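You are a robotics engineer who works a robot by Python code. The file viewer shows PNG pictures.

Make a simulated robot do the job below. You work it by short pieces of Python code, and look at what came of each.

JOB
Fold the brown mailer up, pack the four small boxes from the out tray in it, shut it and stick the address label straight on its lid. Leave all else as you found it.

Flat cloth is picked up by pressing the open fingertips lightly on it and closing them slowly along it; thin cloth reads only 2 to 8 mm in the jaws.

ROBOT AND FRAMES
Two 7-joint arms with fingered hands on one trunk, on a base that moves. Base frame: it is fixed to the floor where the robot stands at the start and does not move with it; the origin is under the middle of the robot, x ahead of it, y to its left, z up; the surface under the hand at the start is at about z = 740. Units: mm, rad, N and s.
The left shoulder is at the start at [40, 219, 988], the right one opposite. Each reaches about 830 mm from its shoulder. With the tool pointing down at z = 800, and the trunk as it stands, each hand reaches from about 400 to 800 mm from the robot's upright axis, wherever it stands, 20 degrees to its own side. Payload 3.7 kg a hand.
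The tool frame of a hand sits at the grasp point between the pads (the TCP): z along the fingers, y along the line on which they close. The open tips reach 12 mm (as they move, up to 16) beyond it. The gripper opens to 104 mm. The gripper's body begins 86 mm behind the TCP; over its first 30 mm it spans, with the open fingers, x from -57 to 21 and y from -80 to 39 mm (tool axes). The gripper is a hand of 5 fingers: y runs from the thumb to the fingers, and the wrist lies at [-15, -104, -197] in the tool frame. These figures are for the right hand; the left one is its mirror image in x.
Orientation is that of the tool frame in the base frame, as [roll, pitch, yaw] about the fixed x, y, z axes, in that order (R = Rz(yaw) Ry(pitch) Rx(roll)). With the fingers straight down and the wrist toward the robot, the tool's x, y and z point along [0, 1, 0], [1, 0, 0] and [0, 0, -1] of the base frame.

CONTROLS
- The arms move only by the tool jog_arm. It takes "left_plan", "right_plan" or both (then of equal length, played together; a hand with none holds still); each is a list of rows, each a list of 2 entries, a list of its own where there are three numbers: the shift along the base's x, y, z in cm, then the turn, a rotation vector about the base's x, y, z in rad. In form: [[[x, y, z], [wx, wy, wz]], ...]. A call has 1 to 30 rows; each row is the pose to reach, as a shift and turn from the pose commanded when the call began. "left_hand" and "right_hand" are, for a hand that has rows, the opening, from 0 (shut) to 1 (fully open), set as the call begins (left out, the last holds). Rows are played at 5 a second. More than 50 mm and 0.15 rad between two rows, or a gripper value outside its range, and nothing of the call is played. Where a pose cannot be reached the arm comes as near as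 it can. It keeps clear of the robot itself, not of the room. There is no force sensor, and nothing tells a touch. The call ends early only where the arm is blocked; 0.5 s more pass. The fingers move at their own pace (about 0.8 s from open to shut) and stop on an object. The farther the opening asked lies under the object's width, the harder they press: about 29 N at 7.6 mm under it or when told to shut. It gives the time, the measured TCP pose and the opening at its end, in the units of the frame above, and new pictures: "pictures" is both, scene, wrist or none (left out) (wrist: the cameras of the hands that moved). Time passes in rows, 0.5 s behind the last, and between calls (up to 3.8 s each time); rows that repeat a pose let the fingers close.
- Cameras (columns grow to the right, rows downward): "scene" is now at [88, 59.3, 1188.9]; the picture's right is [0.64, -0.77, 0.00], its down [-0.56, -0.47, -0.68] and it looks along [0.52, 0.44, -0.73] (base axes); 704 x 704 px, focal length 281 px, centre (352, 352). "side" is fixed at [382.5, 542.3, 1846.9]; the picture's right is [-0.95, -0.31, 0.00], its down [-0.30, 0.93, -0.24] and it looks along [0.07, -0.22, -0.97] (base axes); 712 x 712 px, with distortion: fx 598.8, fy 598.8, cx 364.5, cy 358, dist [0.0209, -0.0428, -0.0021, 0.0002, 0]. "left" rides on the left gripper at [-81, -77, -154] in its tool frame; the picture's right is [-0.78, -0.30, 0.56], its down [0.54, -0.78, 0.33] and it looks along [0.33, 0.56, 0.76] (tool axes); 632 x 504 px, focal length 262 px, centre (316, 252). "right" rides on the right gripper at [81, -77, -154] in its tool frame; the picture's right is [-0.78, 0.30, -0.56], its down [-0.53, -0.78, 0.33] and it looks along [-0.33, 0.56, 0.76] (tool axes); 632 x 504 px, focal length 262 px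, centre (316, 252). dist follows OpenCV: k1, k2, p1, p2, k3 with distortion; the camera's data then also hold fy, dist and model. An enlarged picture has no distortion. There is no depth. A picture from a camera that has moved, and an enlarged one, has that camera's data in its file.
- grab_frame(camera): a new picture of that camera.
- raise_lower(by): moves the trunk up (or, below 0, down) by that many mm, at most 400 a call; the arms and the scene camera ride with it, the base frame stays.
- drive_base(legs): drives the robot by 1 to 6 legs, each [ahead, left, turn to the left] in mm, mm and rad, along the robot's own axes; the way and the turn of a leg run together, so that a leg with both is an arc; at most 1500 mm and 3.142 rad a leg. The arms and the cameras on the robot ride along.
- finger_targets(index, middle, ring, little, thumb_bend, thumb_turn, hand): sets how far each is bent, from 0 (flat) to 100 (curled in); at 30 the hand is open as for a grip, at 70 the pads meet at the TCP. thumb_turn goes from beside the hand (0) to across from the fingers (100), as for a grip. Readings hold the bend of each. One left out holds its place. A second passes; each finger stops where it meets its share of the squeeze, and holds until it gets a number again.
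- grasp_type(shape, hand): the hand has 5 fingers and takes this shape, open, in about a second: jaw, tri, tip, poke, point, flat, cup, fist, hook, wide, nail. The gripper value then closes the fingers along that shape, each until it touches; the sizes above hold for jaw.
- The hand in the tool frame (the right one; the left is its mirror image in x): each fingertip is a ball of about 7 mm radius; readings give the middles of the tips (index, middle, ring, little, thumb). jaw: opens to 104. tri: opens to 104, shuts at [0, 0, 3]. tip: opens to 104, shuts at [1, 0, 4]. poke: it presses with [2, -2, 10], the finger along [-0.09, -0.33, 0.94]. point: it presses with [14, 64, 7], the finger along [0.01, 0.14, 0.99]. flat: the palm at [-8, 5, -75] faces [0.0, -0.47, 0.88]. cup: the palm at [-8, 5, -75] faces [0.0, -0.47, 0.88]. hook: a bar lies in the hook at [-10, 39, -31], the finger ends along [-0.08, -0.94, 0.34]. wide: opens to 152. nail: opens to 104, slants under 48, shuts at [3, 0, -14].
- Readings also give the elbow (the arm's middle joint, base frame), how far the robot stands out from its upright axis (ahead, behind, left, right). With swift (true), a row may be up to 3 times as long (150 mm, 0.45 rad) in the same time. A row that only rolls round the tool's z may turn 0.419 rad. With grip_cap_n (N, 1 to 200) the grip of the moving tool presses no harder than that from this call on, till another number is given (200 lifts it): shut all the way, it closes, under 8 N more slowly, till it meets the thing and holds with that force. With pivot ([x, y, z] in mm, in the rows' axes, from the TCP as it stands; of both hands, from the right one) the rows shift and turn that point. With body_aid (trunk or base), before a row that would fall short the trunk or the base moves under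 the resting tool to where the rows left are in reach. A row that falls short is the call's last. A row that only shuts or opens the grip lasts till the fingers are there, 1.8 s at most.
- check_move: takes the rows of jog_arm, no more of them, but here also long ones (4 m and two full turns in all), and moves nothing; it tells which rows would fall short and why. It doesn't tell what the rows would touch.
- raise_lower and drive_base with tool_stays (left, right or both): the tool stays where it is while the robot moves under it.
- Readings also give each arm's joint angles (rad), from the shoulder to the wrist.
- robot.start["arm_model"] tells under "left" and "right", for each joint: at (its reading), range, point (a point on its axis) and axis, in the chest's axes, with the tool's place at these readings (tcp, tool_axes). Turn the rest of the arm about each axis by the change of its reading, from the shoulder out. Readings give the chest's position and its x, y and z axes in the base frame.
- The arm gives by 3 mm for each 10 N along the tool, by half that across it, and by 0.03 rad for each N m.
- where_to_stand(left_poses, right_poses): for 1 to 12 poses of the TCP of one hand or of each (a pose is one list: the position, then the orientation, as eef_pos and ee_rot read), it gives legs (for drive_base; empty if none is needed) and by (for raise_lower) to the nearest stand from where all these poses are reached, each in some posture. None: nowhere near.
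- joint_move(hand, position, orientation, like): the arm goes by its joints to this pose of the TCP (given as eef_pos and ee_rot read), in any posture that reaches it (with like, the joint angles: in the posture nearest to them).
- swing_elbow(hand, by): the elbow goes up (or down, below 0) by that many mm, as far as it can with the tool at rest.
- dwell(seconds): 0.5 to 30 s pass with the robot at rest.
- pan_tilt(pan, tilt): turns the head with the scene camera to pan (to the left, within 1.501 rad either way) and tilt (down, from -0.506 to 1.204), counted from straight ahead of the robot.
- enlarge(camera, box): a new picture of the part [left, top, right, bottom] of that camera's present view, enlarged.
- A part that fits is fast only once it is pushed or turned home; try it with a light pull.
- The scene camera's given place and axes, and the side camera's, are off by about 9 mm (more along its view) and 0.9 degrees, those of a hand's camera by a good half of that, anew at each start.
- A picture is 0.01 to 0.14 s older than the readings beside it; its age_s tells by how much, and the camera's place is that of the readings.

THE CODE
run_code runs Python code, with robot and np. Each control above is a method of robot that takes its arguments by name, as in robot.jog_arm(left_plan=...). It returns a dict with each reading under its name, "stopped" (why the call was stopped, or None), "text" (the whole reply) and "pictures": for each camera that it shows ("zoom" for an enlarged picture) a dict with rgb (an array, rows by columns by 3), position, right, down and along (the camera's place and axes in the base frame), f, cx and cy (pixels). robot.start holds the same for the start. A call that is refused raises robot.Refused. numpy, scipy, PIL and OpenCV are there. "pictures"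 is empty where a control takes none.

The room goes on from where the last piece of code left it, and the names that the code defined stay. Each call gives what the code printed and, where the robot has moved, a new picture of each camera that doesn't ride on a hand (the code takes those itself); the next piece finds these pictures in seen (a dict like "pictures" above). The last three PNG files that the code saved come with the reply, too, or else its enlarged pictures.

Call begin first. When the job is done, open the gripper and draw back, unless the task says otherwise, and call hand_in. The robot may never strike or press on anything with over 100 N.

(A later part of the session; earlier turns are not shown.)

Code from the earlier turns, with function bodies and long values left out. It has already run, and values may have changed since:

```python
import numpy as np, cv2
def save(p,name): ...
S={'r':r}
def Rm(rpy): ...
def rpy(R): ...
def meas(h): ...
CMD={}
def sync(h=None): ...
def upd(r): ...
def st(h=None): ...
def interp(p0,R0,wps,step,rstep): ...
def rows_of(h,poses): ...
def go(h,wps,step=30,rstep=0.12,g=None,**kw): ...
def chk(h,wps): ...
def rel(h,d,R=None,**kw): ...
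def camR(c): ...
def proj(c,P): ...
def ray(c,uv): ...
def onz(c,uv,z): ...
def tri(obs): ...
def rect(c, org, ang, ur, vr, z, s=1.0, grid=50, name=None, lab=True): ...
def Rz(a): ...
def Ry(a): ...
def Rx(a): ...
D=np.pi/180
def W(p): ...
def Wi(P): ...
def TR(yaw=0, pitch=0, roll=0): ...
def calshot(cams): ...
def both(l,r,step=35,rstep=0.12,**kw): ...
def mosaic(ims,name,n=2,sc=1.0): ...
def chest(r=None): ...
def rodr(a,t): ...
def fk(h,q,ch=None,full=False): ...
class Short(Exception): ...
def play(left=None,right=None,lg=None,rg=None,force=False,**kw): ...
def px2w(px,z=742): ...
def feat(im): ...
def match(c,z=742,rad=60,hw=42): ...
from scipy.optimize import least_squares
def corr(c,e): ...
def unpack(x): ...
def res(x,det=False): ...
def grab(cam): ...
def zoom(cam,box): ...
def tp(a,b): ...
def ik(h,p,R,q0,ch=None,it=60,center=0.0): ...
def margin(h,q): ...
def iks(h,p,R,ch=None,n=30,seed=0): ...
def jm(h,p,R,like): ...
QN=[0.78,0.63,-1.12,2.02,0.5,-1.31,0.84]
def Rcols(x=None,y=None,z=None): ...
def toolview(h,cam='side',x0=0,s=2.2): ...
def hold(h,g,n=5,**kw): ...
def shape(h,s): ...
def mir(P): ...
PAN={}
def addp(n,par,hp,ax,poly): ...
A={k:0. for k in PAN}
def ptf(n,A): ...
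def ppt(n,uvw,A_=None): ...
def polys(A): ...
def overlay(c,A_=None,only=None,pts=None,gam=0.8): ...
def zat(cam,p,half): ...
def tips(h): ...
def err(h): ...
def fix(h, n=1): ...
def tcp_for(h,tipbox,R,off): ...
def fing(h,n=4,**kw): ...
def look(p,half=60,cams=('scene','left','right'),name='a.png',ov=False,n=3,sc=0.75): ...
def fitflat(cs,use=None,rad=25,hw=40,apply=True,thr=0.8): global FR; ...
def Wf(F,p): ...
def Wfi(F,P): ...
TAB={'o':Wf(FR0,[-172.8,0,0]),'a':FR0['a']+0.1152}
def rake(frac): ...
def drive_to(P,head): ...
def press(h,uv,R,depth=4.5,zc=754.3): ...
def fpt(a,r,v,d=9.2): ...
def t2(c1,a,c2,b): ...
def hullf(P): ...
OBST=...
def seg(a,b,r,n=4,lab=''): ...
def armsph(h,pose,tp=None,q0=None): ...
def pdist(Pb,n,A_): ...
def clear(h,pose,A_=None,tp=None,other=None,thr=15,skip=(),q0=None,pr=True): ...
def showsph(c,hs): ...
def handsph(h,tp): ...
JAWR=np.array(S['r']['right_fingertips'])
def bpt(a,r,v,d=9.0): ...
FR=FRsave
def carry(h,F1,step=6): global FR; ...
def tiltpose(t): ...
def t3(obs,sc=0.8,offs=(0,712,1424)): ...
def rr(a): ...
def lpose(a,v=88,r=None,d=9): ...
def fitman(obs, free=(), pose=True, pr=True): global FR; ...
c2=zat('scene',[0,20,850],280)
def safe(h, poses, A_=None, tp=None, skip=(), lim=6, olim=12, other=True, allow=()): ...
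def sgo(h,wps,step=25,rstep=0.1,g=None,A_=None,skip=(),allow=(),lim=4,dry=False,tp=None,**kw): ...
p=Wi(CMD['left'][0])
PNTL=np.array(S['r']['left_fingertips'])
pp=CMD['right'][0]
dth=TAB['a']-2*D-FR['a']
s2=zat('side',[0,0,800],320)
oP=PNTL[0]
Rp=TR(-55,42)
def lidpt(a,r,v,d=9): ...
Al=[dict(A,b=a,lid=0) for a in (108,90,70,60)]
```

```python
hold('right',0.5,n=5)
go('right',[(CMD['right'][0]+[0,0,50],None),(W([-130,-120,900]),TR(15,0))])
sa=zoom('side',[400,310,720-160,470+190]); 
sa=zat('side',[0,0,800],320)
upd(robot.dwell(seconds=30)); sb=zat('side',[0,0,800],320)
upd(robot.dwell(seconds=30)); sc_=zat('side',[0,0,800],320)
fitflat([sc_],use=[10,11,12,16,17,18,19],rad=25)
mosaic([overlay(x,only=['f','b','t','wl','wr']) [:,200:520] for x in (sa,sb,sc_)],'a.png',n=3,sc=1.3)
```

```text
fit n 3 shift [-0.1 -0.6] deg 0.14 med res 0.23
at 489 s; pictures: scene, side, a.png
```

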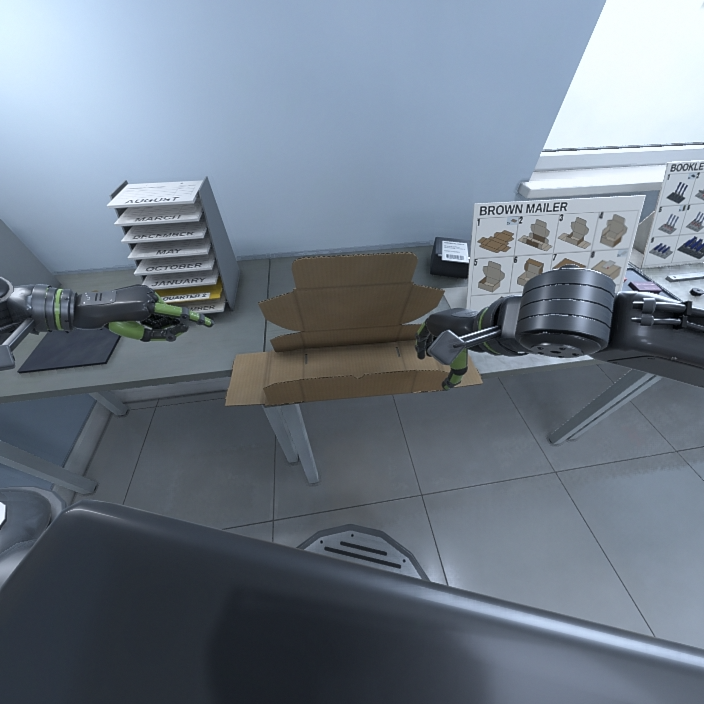

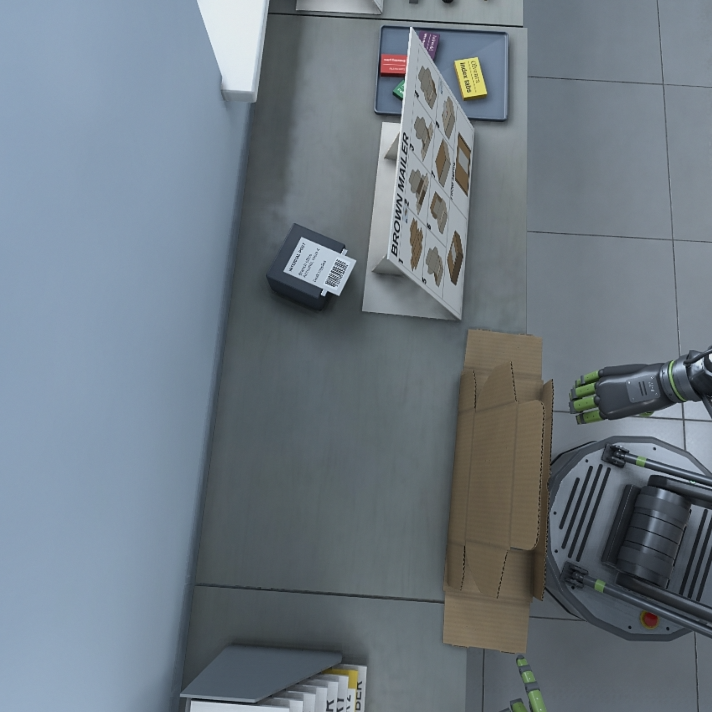

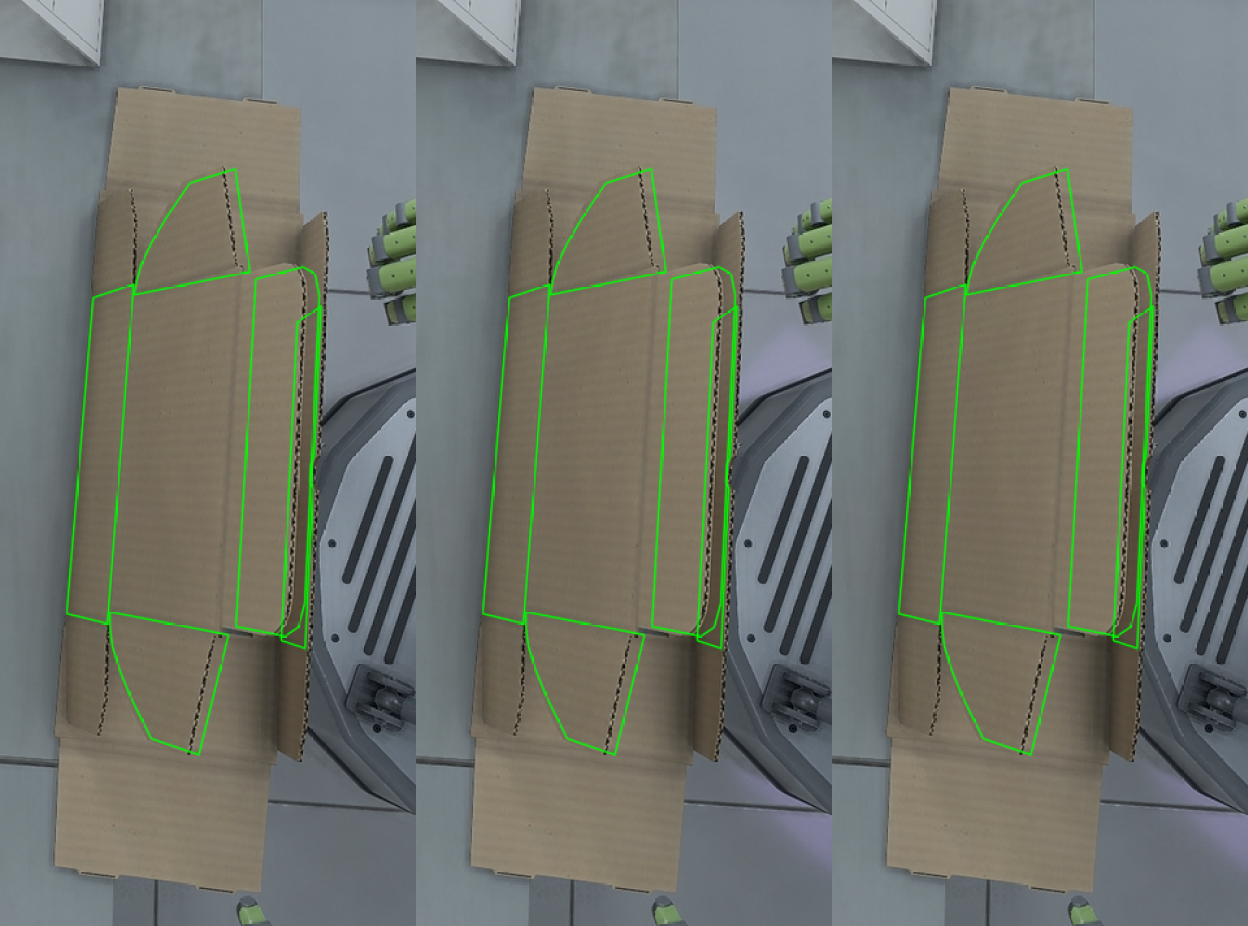

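```python
A.update(b=103,lid=3,t=0,f=91,ebl=5)
hold('right',1.0)
Rh=TR(10,4)
sgo('right',[tcp_for('right',[-8,-25,850],Rh,JAWR[1]),tcp_for('right',[-8,-25,765],Rh,JAWR[1])]); fix('right')
go('right',tcp_for('right',[-8,-25,743],Rh,JAWR[1]),step=6); print(err('right'),tips('right')[:3])
Rp=TR(-38,42)
sgo('left',[tcp_for('left',[-40,180,930],TR(-50,42),oP),tcp_for('left',lidpt(116,170,45),Rp,oP)])
seq=list(range(112,61,-4)); P=[tcp_for('left',lidpt(a,170,45),Rp,oP) for a in seq]
print(safe('left',P,[dict(A,b=a,lid=0) for a in seq]))
```

```text
[-0.2 -0.1  5. ] [[-12.7  -8.2 749.5]
 [ -8.9 -26.4 749.6]
 [ -5.1 -41.4 753.3]]
(['lid'], 'lid-tip0 0@0; wl-f3 11@0')
at 499 s; pictures: scene, side
```

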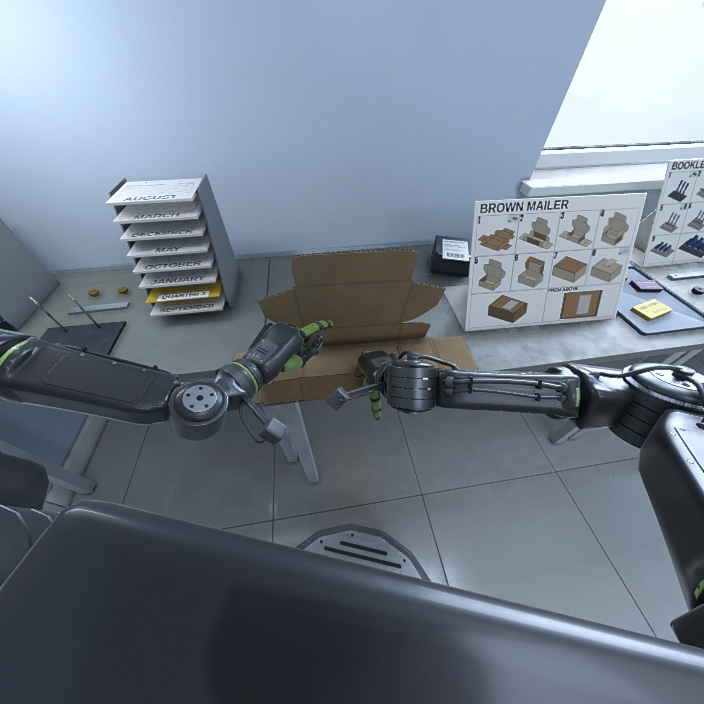

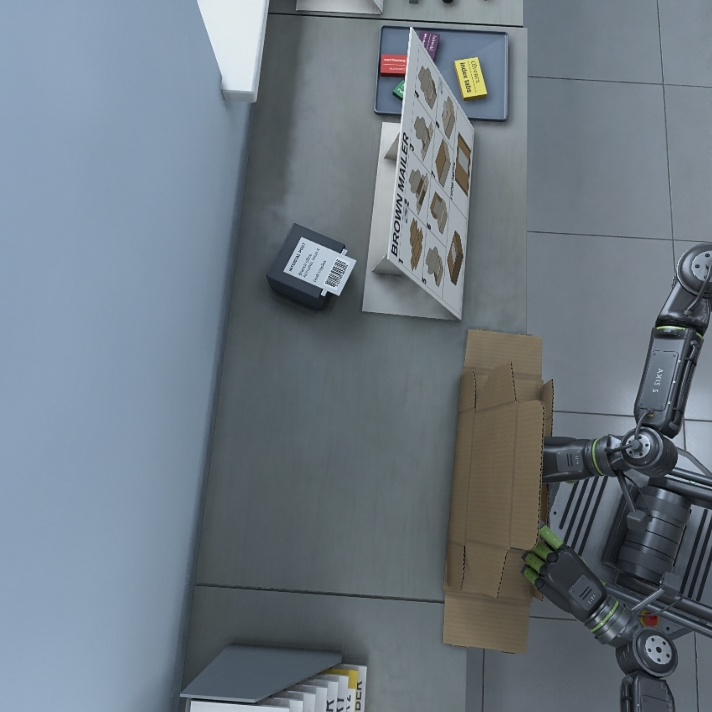

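```python
play(left=P); print(err('left'),tips('left')[0])
s1=zat('side',[40,0,800],300)
play(left=P[::-1])
s2=zat('side',[40,0,800],300); fitflat([s2],use=[10,11,12,16,17,18,19],rad=25)
mosaic([overlay(s1,dict(A,b=70,lid=-10)),overlay(s2,dict(A,b=95,lid=0))],'a.png')
```

```text
[ 0.1  3.4 -0.3] [143.   50.2 897.4]
fit n 6 shift [0.1 0.1] deg -0.01 med res 0.27
at 506 s; pictures: scene, side, a.png
```

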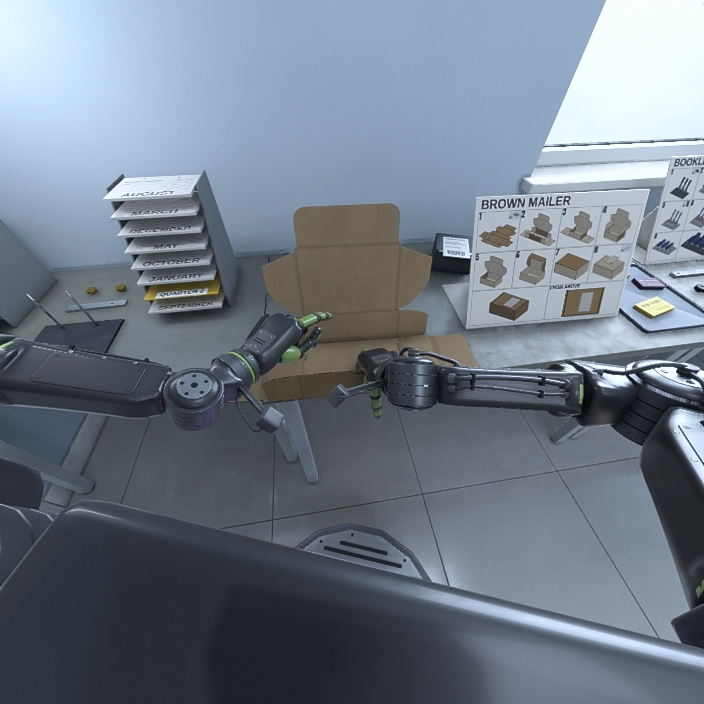

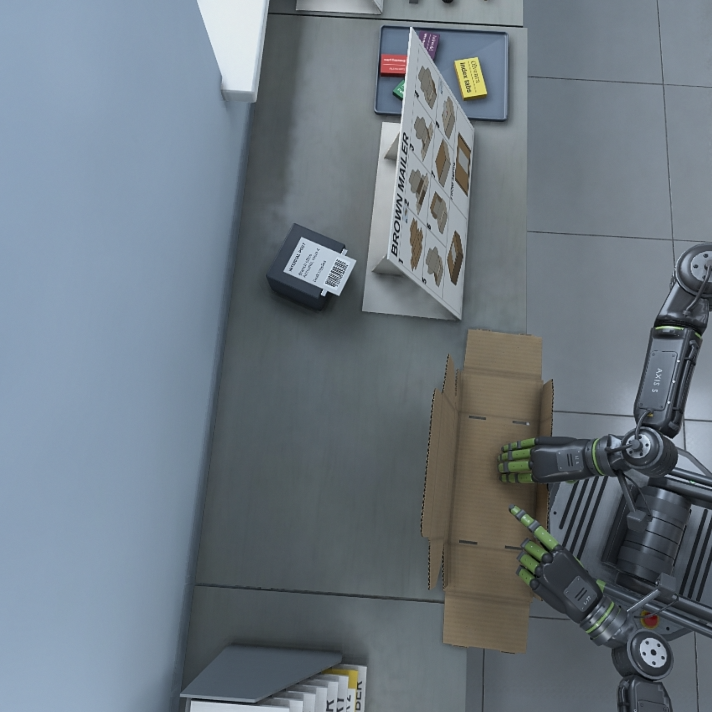

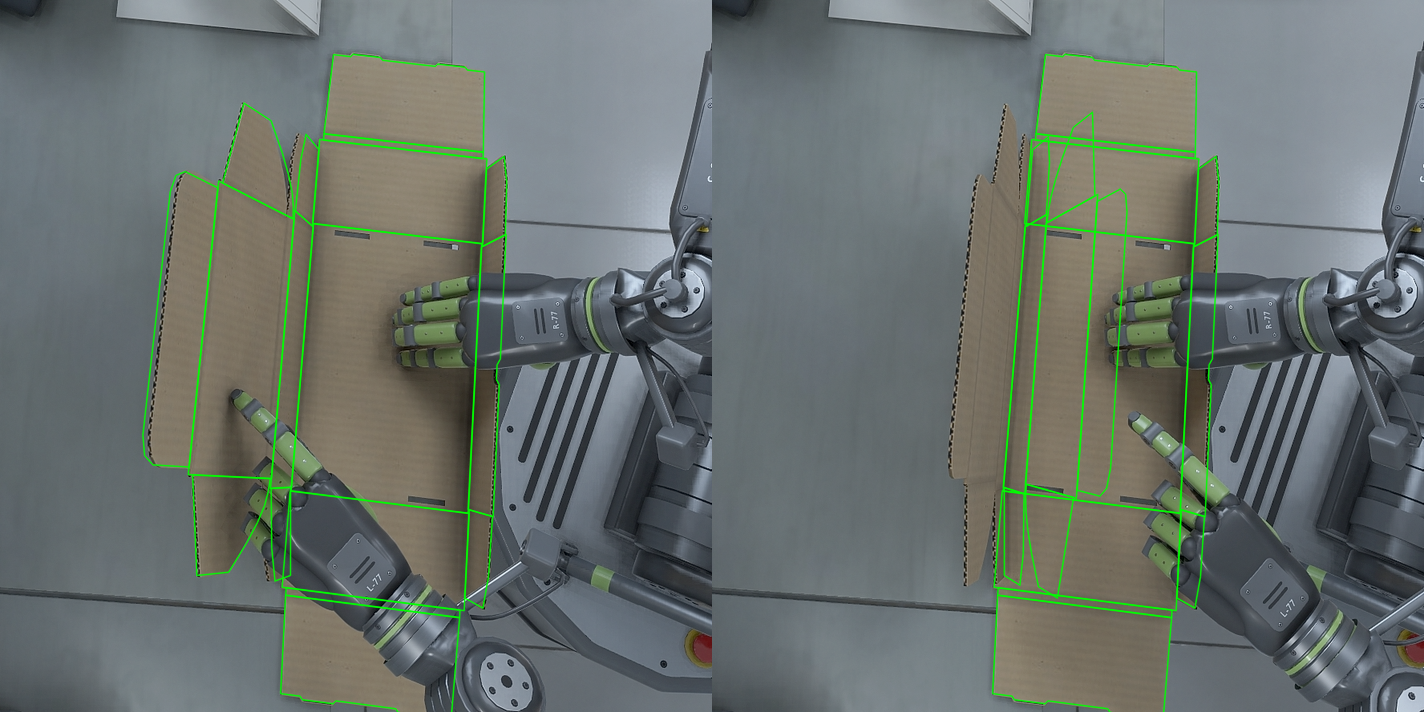

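```python
A.update(b=73,lid=0)
Rq=TR(-100,38)
sgo('left',[tcp_for('left',[20,215,900],TR(-60,40),oP),tcp_for('left',bpt(73,140,215,22),TR(-92,38),oP),tcp_for('left',bpt(73,140,118,20),TR(-95,38),oP)])
seq=list(np.arange(70,93.1,2.3)); P=[tcp_for('left',bpt(a,140,118),TR(-95-(a-70)*0.3,38),oP) for a in seq]
b_,m_=safe('left',P,[dict(A,b=a,lid=0) for a in seq]); print(b_,m_)
if set(b_)<= {'wl','lid'}:
    play(left=P); print(err('left'),tips('left')[0])
    play(left=[P[-3],P[-5]])
s2=zat('side',[40,0,800],300); fitflat([s2],use=[10,11,12,16,17,18,19],rad=25); A['b']=91
c2=zat('scene',[0,20,850],280)
mosaic([overlay(c2),overlay(s2)],'a.png')
```

```text
left near: rack-wrist 8@17; wl-f0 8@17; lid-tip0 14@17
Traceback (most recent call last):
  File "code57", line 4, in <module>
    sgo('left',[tcp_for('left',[20,215,900],TR(-60,40),oP),tcp_for('left',bpt(73,140,215,22),TR(-92,38),oP),tcp_for('left',bpt(73,140,118,20),TR(-95,38),oP)])
    ~~~^^^^^^^^^^^^^^^^^^^^^^^^^^^^^^^^^^^^^^^^^^^^^^^^^^^^^^^^^^^^^^^^^^^^^^^^^^^^^^^^^^^^^^^^^^^^^^^^^^^^^^^^^^^^^^^^^^^^^^^^^^^^^^^^^^^^^^^^^^^^^^^^^^^^^^^
  File "code52", line 28, in sgo
    if bad: raise Short('unsafe '+str(bad))
            ^^^^^^^^^^^^^^^^^^^^^^^^^^^^^^^
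Short: unsafe ['rack']
at 506 s; pictures: none, as the robot has not moved
```

```python
sgo('left',[tcp_for('left',[20,215,900],TR(-60,40),oP),tcp_for('left',bpt(73,125,215,22),TR(-82,36),oP),tcp_for('left',bpt(73,125,122,20),TR(-85,36),oP)],allow=('wl',))
seq=list(np.arange(70,93.1,2.3)); P=[tcp_for('left',bpt(a,125,118),TR(-86-(a-70)*0.6,36),oP) for a in seq]
b_,m_=safe('left',P,[dict(A,b=a,lid=0) for a in seq]); print(b_,m_)
if set(b_)<= {'wl','lid'}:
    play(left=P); print(err('left'),tips('left')[0])
    play(left=[P[-3],P[-5]])
s2=zat('side',[40,0,800],300); fitflat([s2],use=[10,11,12,16,17,18,19],rad=25); A['b']=91
c2=zat('scene',[0,20,850],280)
mosaic([overlay(c2),overlay(s2)],'a.png')
```

```text
['lid', 'wl'] wl-f0 -11@0; lid-tip0 6@0
[1.3 3.  0.9] [ 80.1 122.3 867.8]
fit n 5 shift [-0.2  0. ] deg 0.01 med res 0.18
at 515 s; pictures: scene, side, a.png
```

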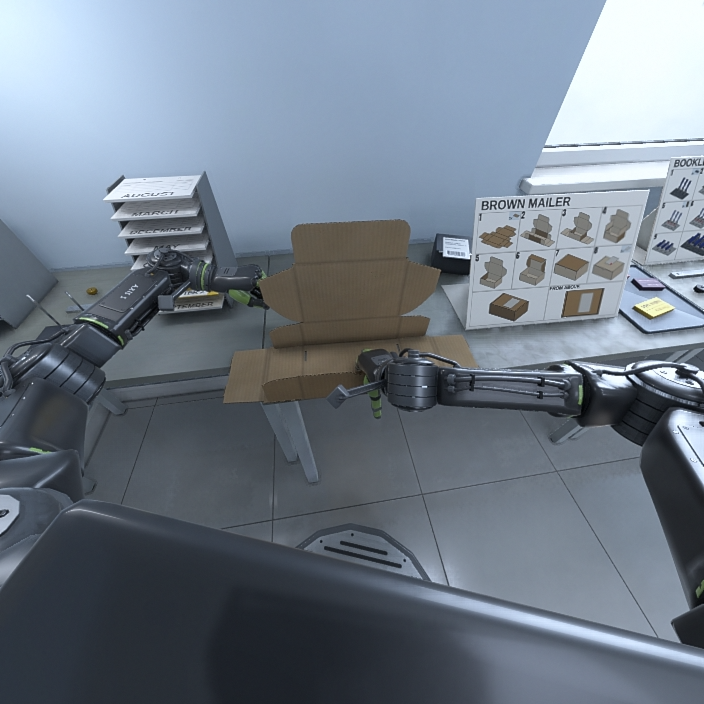

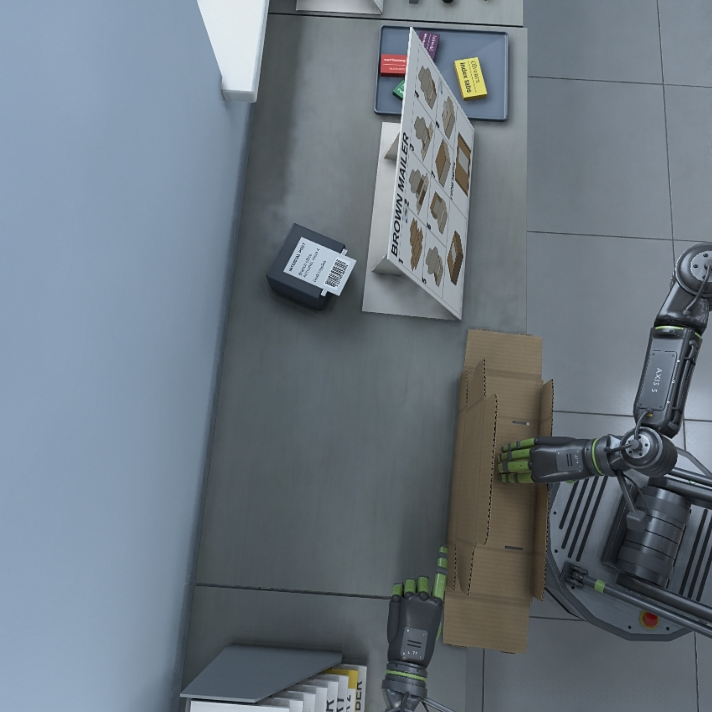

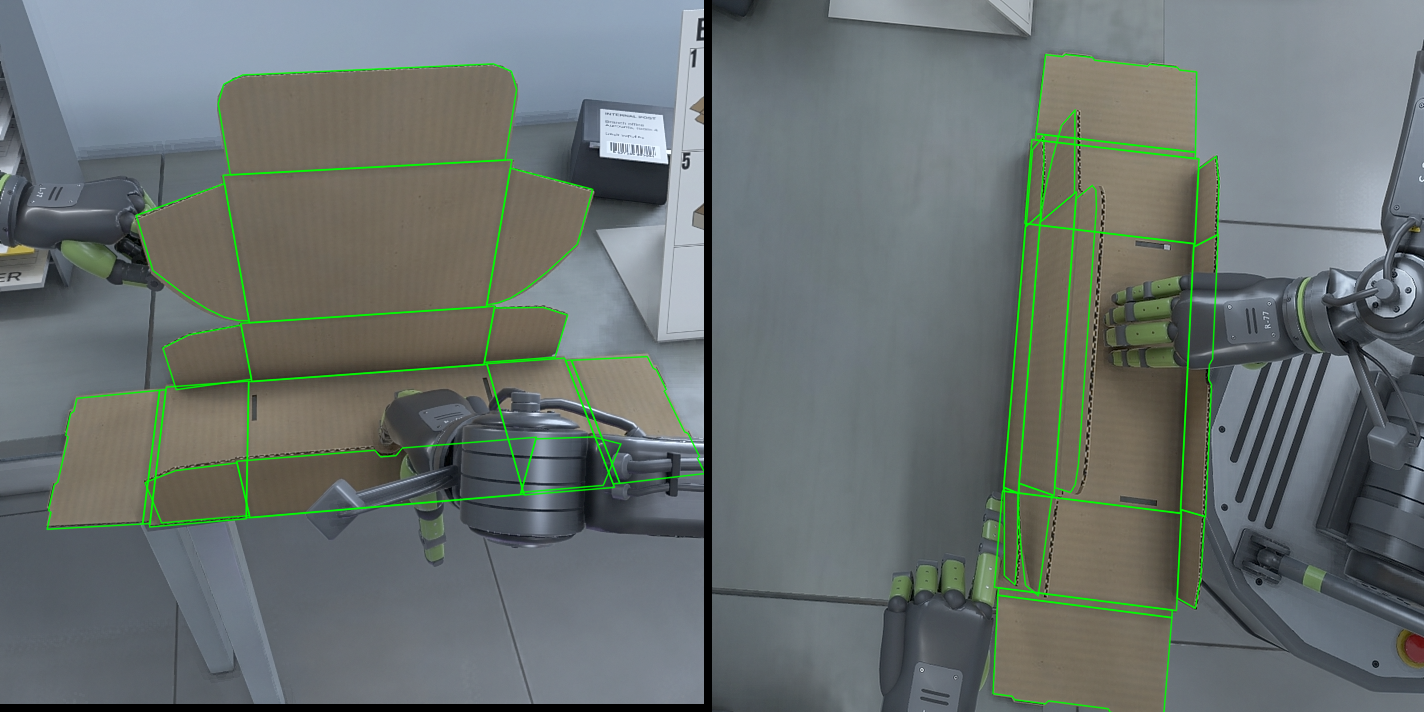

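```python
A.update(b=92,f=90,lid=0)
def ept(fb,s,e,r=58,z=788,d=9):
    e=e*D; k=1 if fb=='b' else -1
    return [k*(76.7-r*np.sin(e)+d*np.cos(e)), s*(114.7+r*np.cos(e)+d*np.sin(e)), z]
def epose(h,fb,e,tipoff,d=9,r=58,z=790):
    s=1 if h=='left' else -1
    yaw=np.interp(e,[0,40,90,135],[-88,-82,-62,-50]) if fb=='b' else np.interp(e,[0,40,90,135],[-35,-45,-75,-95])
    return tcp_for(h,ept(fb,s,e,r,z,d),TR(s*yaw,30),tipoff)
sgo('left',[tcp_for('left',bpt(85,125,215,15),TR(-86,36),oP)],allow=('wl',))
rel('right',[0,0,20],step=10)
sgo('right',[tcp_for('right',[-8,-25,850],Rh,JAWR[1]),(W([-10,-25,850]),TR(75,0)),(W([-10,-25,767]),TR(75,0.5))]); fix('right')
go('right',(W([-10,-25,747]),None),step=6); print(err('right'),tips('right'))
es=list(range(0,136,15))
for fb in 'bf':
    print(fb,safe('left',[epose('left',fb,e,oP) for e in es],[dict(A,**{'e'+fb+'l':e}) for e in es]))
```

```text
[-1.9 -1.   4.9] [[ -3.3  31.3 749.8]
 [ 14.1  26.9 750.5]
 [ 30.1  24.6 753.9]
 [ 44.1  17.6 773.6]
 [-27.7 -82.6 748.6]]
b (['ebl'], 'ebl-tip0 -0@9')
f (['efl'], 'efl-tip0 1@9')
at 524 s; pictures: scene, side
```

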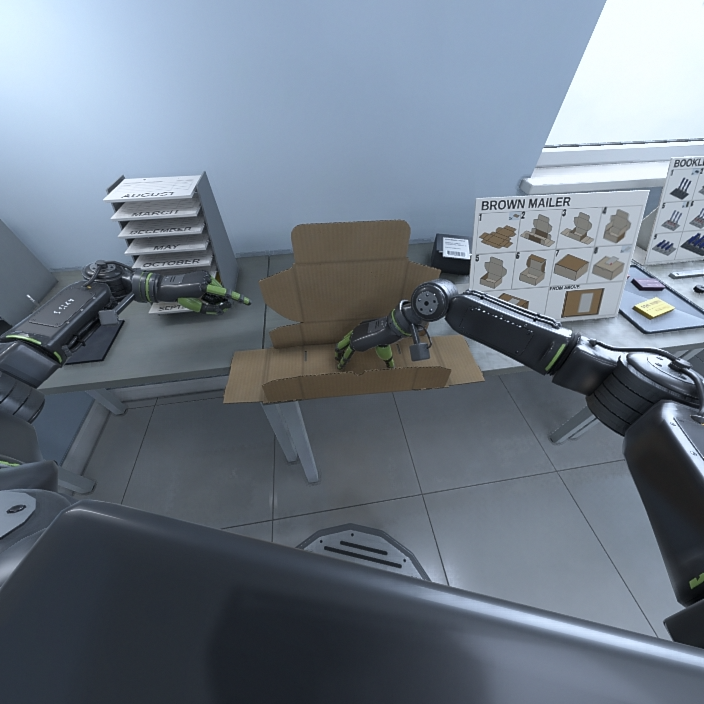

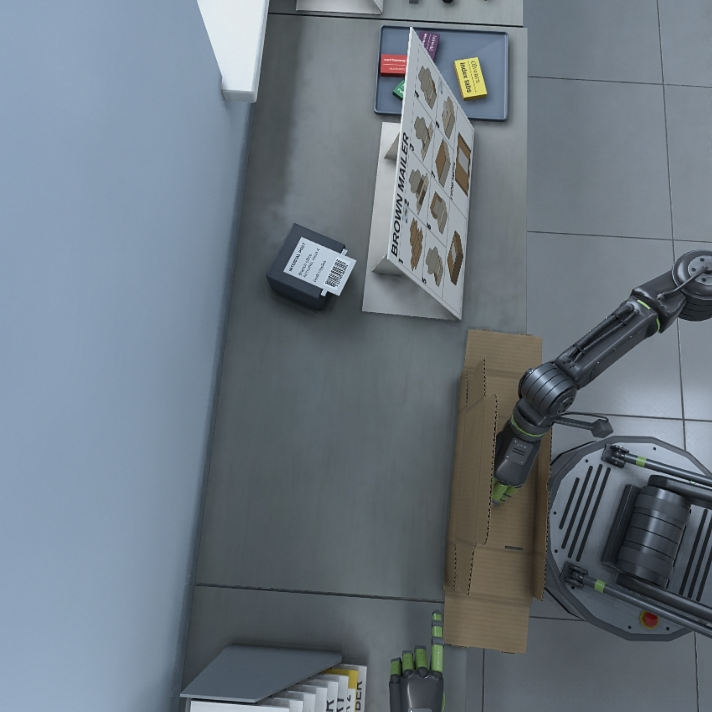

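```python
sgo('left',[tcp_for('left',[100,215,800],TR(-86,30),oP),epose('left','b',0,oP,d=18)]); fix('left')
play(left=[epose('left','b',e,oP) for e in np.arange(0,118.1,4.72)]); print(err('left'),tips('left')[0],ept('b',1,118))
A['ebl']=118; c1=overlay(zat('scene',[20,100,780],130))
play(left=[epose('left','b',e,oP) for e in np.arange(112,54,-8)])
A['ebl']=90; s2=zat('side',[0,80,780],160); c2=zat('scene',[20,100,780],130)
mosaic([c1,overlay(c2),overlay(s2)],'a.png',n=3,sc=0.8)
```

```text
[1.3 1.7 2.2] [ 21.9  97.9 792.1] [np.float64(21.26379554910923), np.float64(95.41717769414868), 788]
at 534 s; pictures: scene, side, a.png
```

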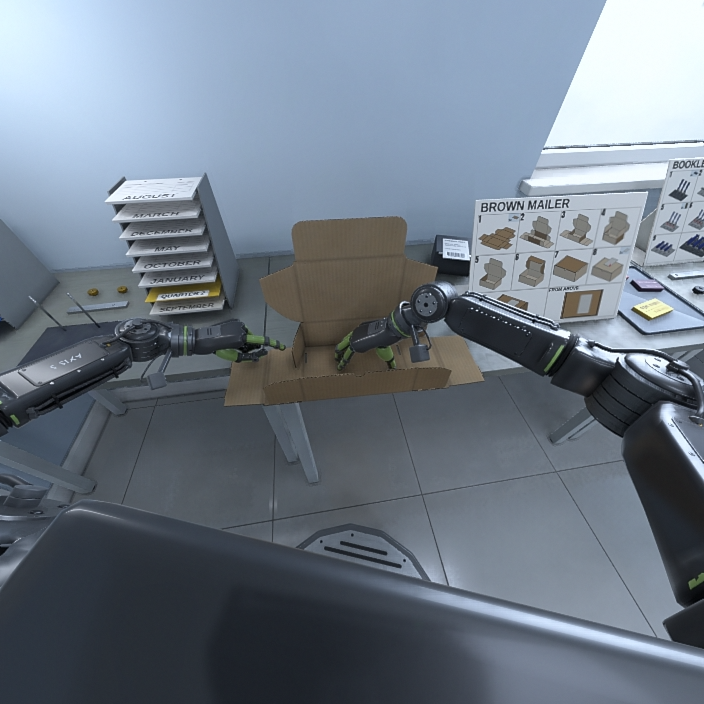

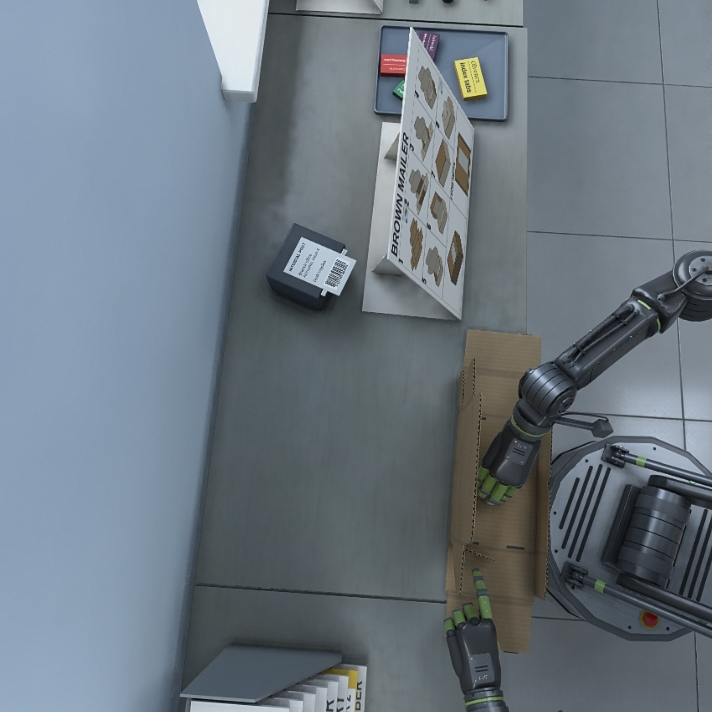

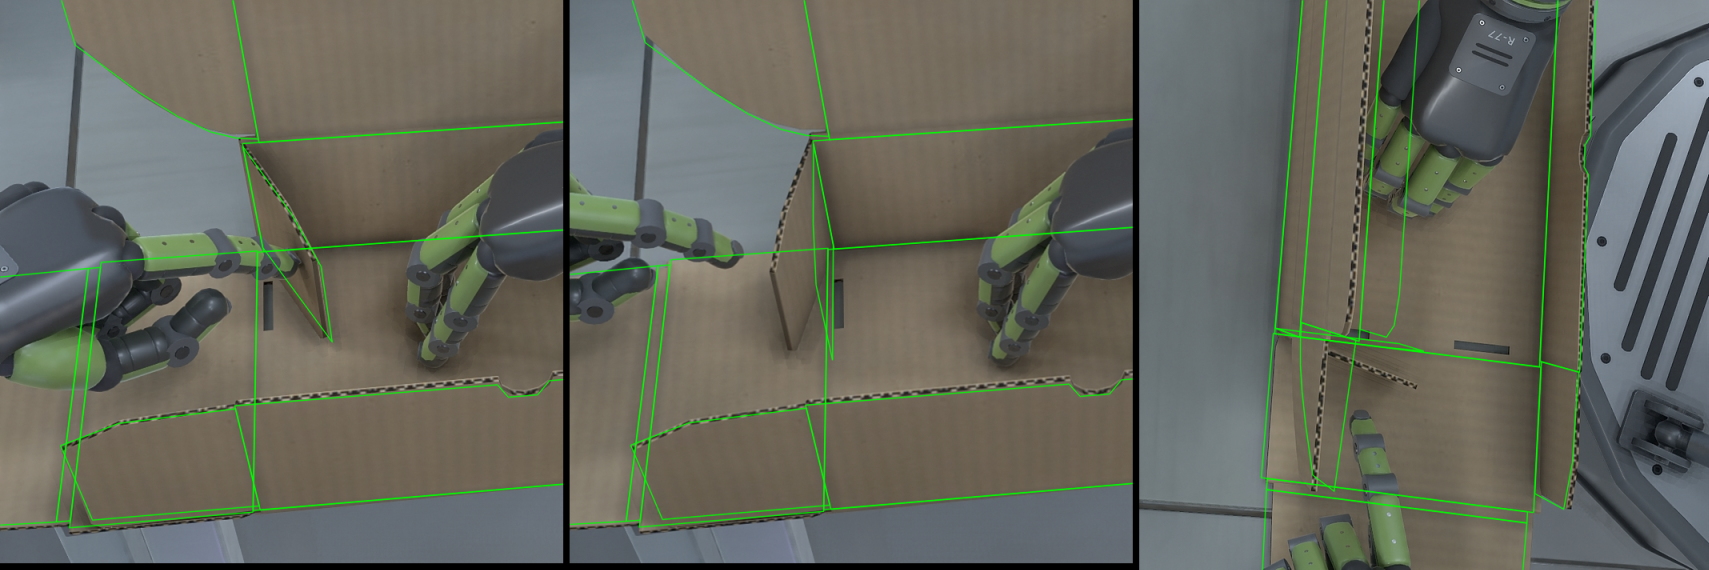

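```python
fitflat([zat('side',[0,0,800],320)],use=[10,11,12,16,17,18,19],rad=25); A.update(b=88,ebl=73)
play(left=[epose('left','b',e,oP) for e in np.arange(60,137.1,4.8)]); print(err('left'),tips('left')[0],np.round(ept('b',1,137)))
play(left=[epose('left','b',e,oP) for e in np.arange(130,60,-8)]); A['ebl']=88
sgo('left',[tcp_for('left',[20,200,830],TR(-70,30),oP),tcp_for('left',[-60,215,850],TR(-45,30),oP),tcp_for('left',[-100,190,850],TR(-35,30),oP),epose('left','f',0,oP,d=18)])
play(left=[epose('left','f',e,oP) for e in np.arange(0,135.1,4.82)]); print(err('left'),tips('left')[0],np.round(ept('f',1,135)))
A['efl']=132; c1=overlay(zat('scene',[0,100,780],130))
play(left=[epose('left','f',e,oP) for e in np.arange(128,54,-8)])
A['efl']=88; s2=zat('side',[0,80,780],160); c2=zat('scene',[0,100,780],130)
mosaic([c1,overlay(c2),overlay(s2)],'a.png',n=3,sc=0.8)
```

```text
fit n 4 shift [-0.3 -0.2] deg 0.43 med res 0.35
[0.7 2.6 1.6] [ 30.3  82.9 792.1] [ 31.  78. 788.]
Traceback (most recent call last):
  File "code61", line 5, in <module>
    sgo('left',[tcp_for('left',[20,200,830],TR(-70,30),oP),tcp_for('left',[-60,215,850],TR(-45,30),oP),tcp_for('left',[-100,190,850],TR(-35,30),oP),epose('left','f',0,oP,d=18)])
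    ~~~^^^^^^^^^^^^^^^^^^^^^^^^^^^^^^^^^^^^^^^^^^^^^^^^^^^^^^^^^^^^^^^^^^^^^^^^^^^^^^^^^^^^^^^^^^^^^^^^^^^^^^^^^^^^^^^^^^^^^^^^^^^^^^^^^^^^^^^^^^^^^^^^^^^^^^^^^^^^^^^^^^^^^^^^^^
  File "code52", line 29, in sgo
    return play(**{h:poses,('lg' if h=='left' else 'rg'):g},**kw)
  File "code14", line 13, in play
    if 'fall short' in t: raise Short('chunk %d: '%i+t.split('\n')[0]+' | '+' | '.join(l for l in t.split('\n')[1:] if 'short' in l))
                          ^^^^^^^^^^^^^^^^^^^^^^^^^^^^^^^^^^^^^^^^^^^^^^^^^^^^^^^^^^^^^^^^^^^^^^^^^^^^^^^^^^^^^^^^^^^^^^^^^^^^^^^^^^^
Short: chunk 0: left hand would fall short: row 9, 10, 11, 12, 13, 14 (row 9: joint 1, 4 at its end (1 is at the shoulder); short by 3.0 mm and 0.017 rad; the last pose is in reach with the trunk moved by 50.0 mm; with body_aid the robot looks for a place from which the rows are in reach) |
at 543 s; pictures: scene, side, 689_zoom.png
```

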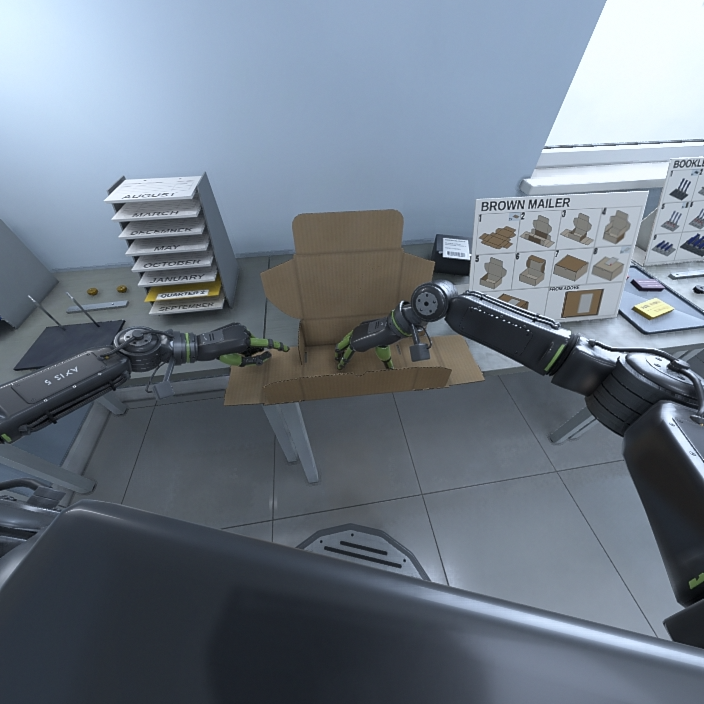

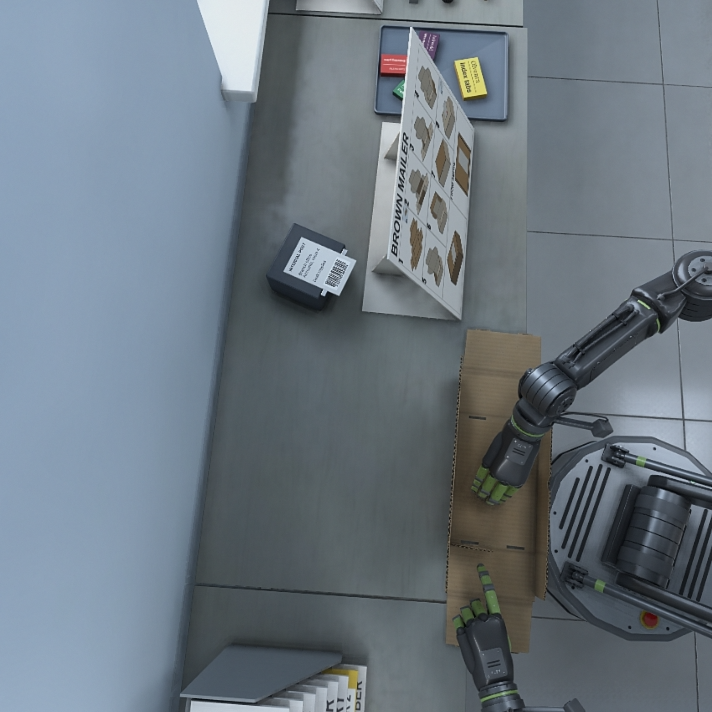

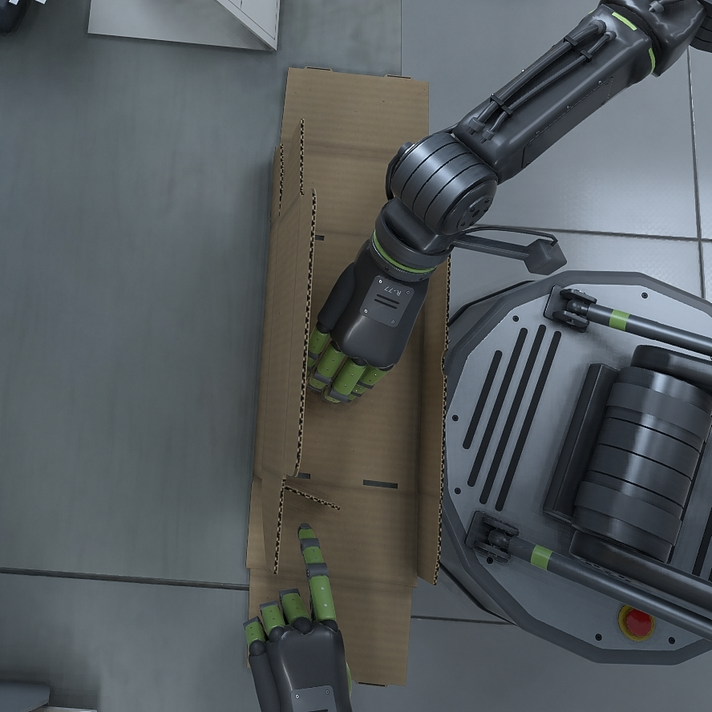

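```python
A['b']=83
sgo('left',[tcp_for('left',[10,220,860],TR(-70,30),oP),tcp_for('left',[-10,230,920],TR(-65,25),oP)])
rel('right',[0,0,12],step=6); sgo('right',[(W([-15,-25,870]),None),(W([-30,-130,900]),TR(55,0))])
drive_to(W([-540,0,0]),FR['a'])
r=upd(robot.raise_lower(by=80)); sync(); upd(robot.pan_tilt(pan=0,tilt=0.85)); st()
s2=zat('side',[0,0,800],320); fitflat([s2],use=[10,11,12,16,17,18,19],rad=25)
c2=zat('scene',[0,0,830],300)
mosaic([overlay(c2),overlay(s2)],'a.png')
```

```text
robot at [-541.5   -2.3 1048.2] 0.14600932891156013
left pos [-61.6 744.1 973.1] err [0.1 0.4 0.3] rerr [0.002, -0.001, 0.0] w 96.0 q [-0.85, 1.21, 0.986, 2.037, -0.998, 0.941, 2.292] elb [-481.1, 831.8, 1057.4]
right pos [129.8 367.  983.6] err [ 0.6 -0.4  0.9] rerr [0.002, -0.0, -0.001] w 100.6 q [1.529, 0.642, -1.344, 1.681, 1.707, -1.143, -0.241] elb [16.7, -5.8, 1121.8]
fit n 7 shift [-0.9  0.1] deg 0.27 med res 0.21
at 554 s; pictures: scene, side, a.png
```

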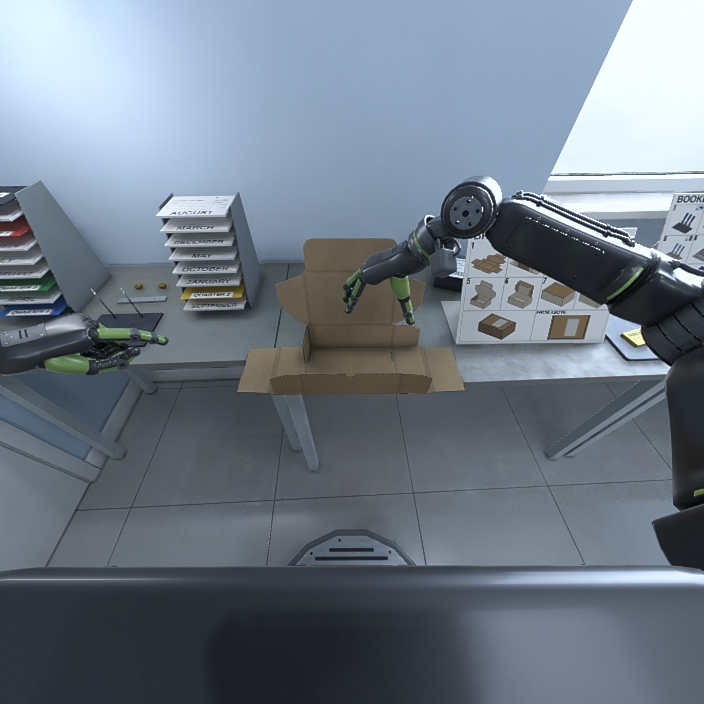

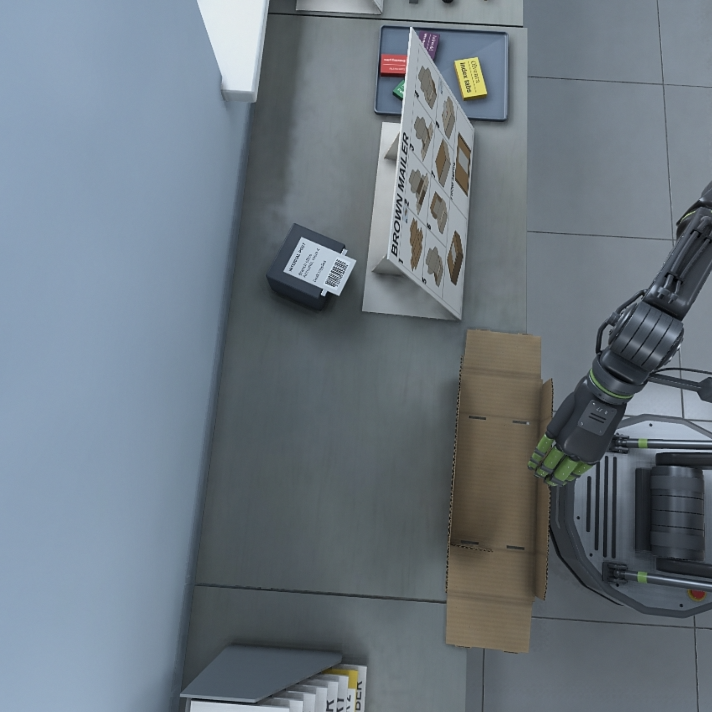

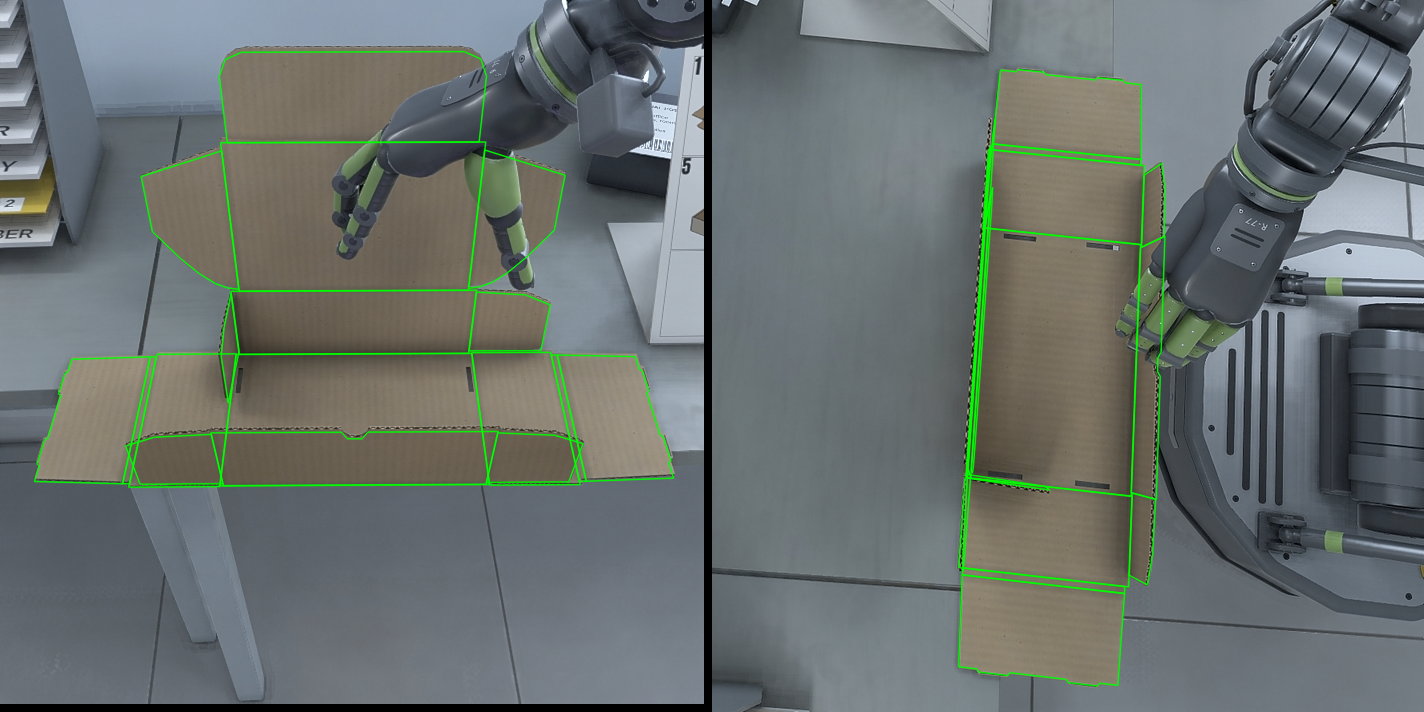

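```python
A.update(b=82,ebl=86,efl=0)
def reposture(h,p,R,like=QN):
    q,e,pts=ik(h,p,R,like,center=0.3); print('target q',np.round(q,2).tolist(),round(e,1),'elbow',Wi(pts[3]))
    if e>2: raise Short('ik')
    jm(h,p,R,q); st(h)
sgo('left',(W([-110,300,1080]),TR(-45,15)))
reposture('left',W([-90,280,1060]),TR(-35,10))
sgo('right',[(W([-15,-30,880]),TR(72,0)),(W([-10,-25,767]),TR(75,0.5))]); fix('right')
go('right',(W([-10,-25,747]),None),step=6); print(err('right'),tips('right')[:,2])
sgo('left',[tcp_for('left',[-100,190,870],TR(-35,30),oP),epose('left','f',0,oP,d=18)]); fix('left'); st('left')
play(left=[epose('left','f',e,oP) for e in np.arange(0,138.1,4.92)]); print(err('left'),tips('left')[0],np.round(ept('f',1,138)))
A['efl']=134; c1=overlay(zat('scene',[0,100,780],130))
play(left=[epose('left','f',e,oP) for e in np.arange(128,54,-8)]); st('left')
A['efl']=88; s2=zat('side',[0,80,780],160); c2=zat('scene',[0,100,780],130)
mosaic([c1,overlay(c2),overlay(s2)],'a.png',n=3,sc=0.8)
```

```text
target q [1.21, 1.34, -0.78, 2.03, 1.64, -1.19, 0.08] 0.0 elbow [-410.4  524.2 1110.7]
left pos [  27.5  687.4 1059.5] err [ 0.2  1.1 -0.5] rerr [0.003, 0.002, -0.001] w 96.0 q [-0.653, 1.824, 1.044, 1.965, 1.89, -1.011, 0.024] elb [-358.7, 853.4, 1156.8]
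[1.6 0.7 5.5] [750.5 751.  754.3 774.  749.4]
left pos [ -2.1 615.3 759. ] err [-1.   0.   0.2] rerr [-0.002, 0.001, -0.001] w 96.0 q [-0.14, 1.211, -0.45, 2.164, 0.3, -0.199, 0.665] elb [-420.8, 833.1, 961.4]
[0.4 8.8 8.3] [-29.2  87.1 798.8] [-31.  78. 788.]
left pos [ 76.4 623.3 760.9] err [-0.3  0.6  2.1] rerr [-0.004, 0.003, 0.002] w 95.8 q [1.332, 1.145, -1.963, 1.7, 0.312, 0.33, 0.906] elb [-280.8, 850.9, 1044.9]
at 579 s; pictures: scene, side, a.png
```

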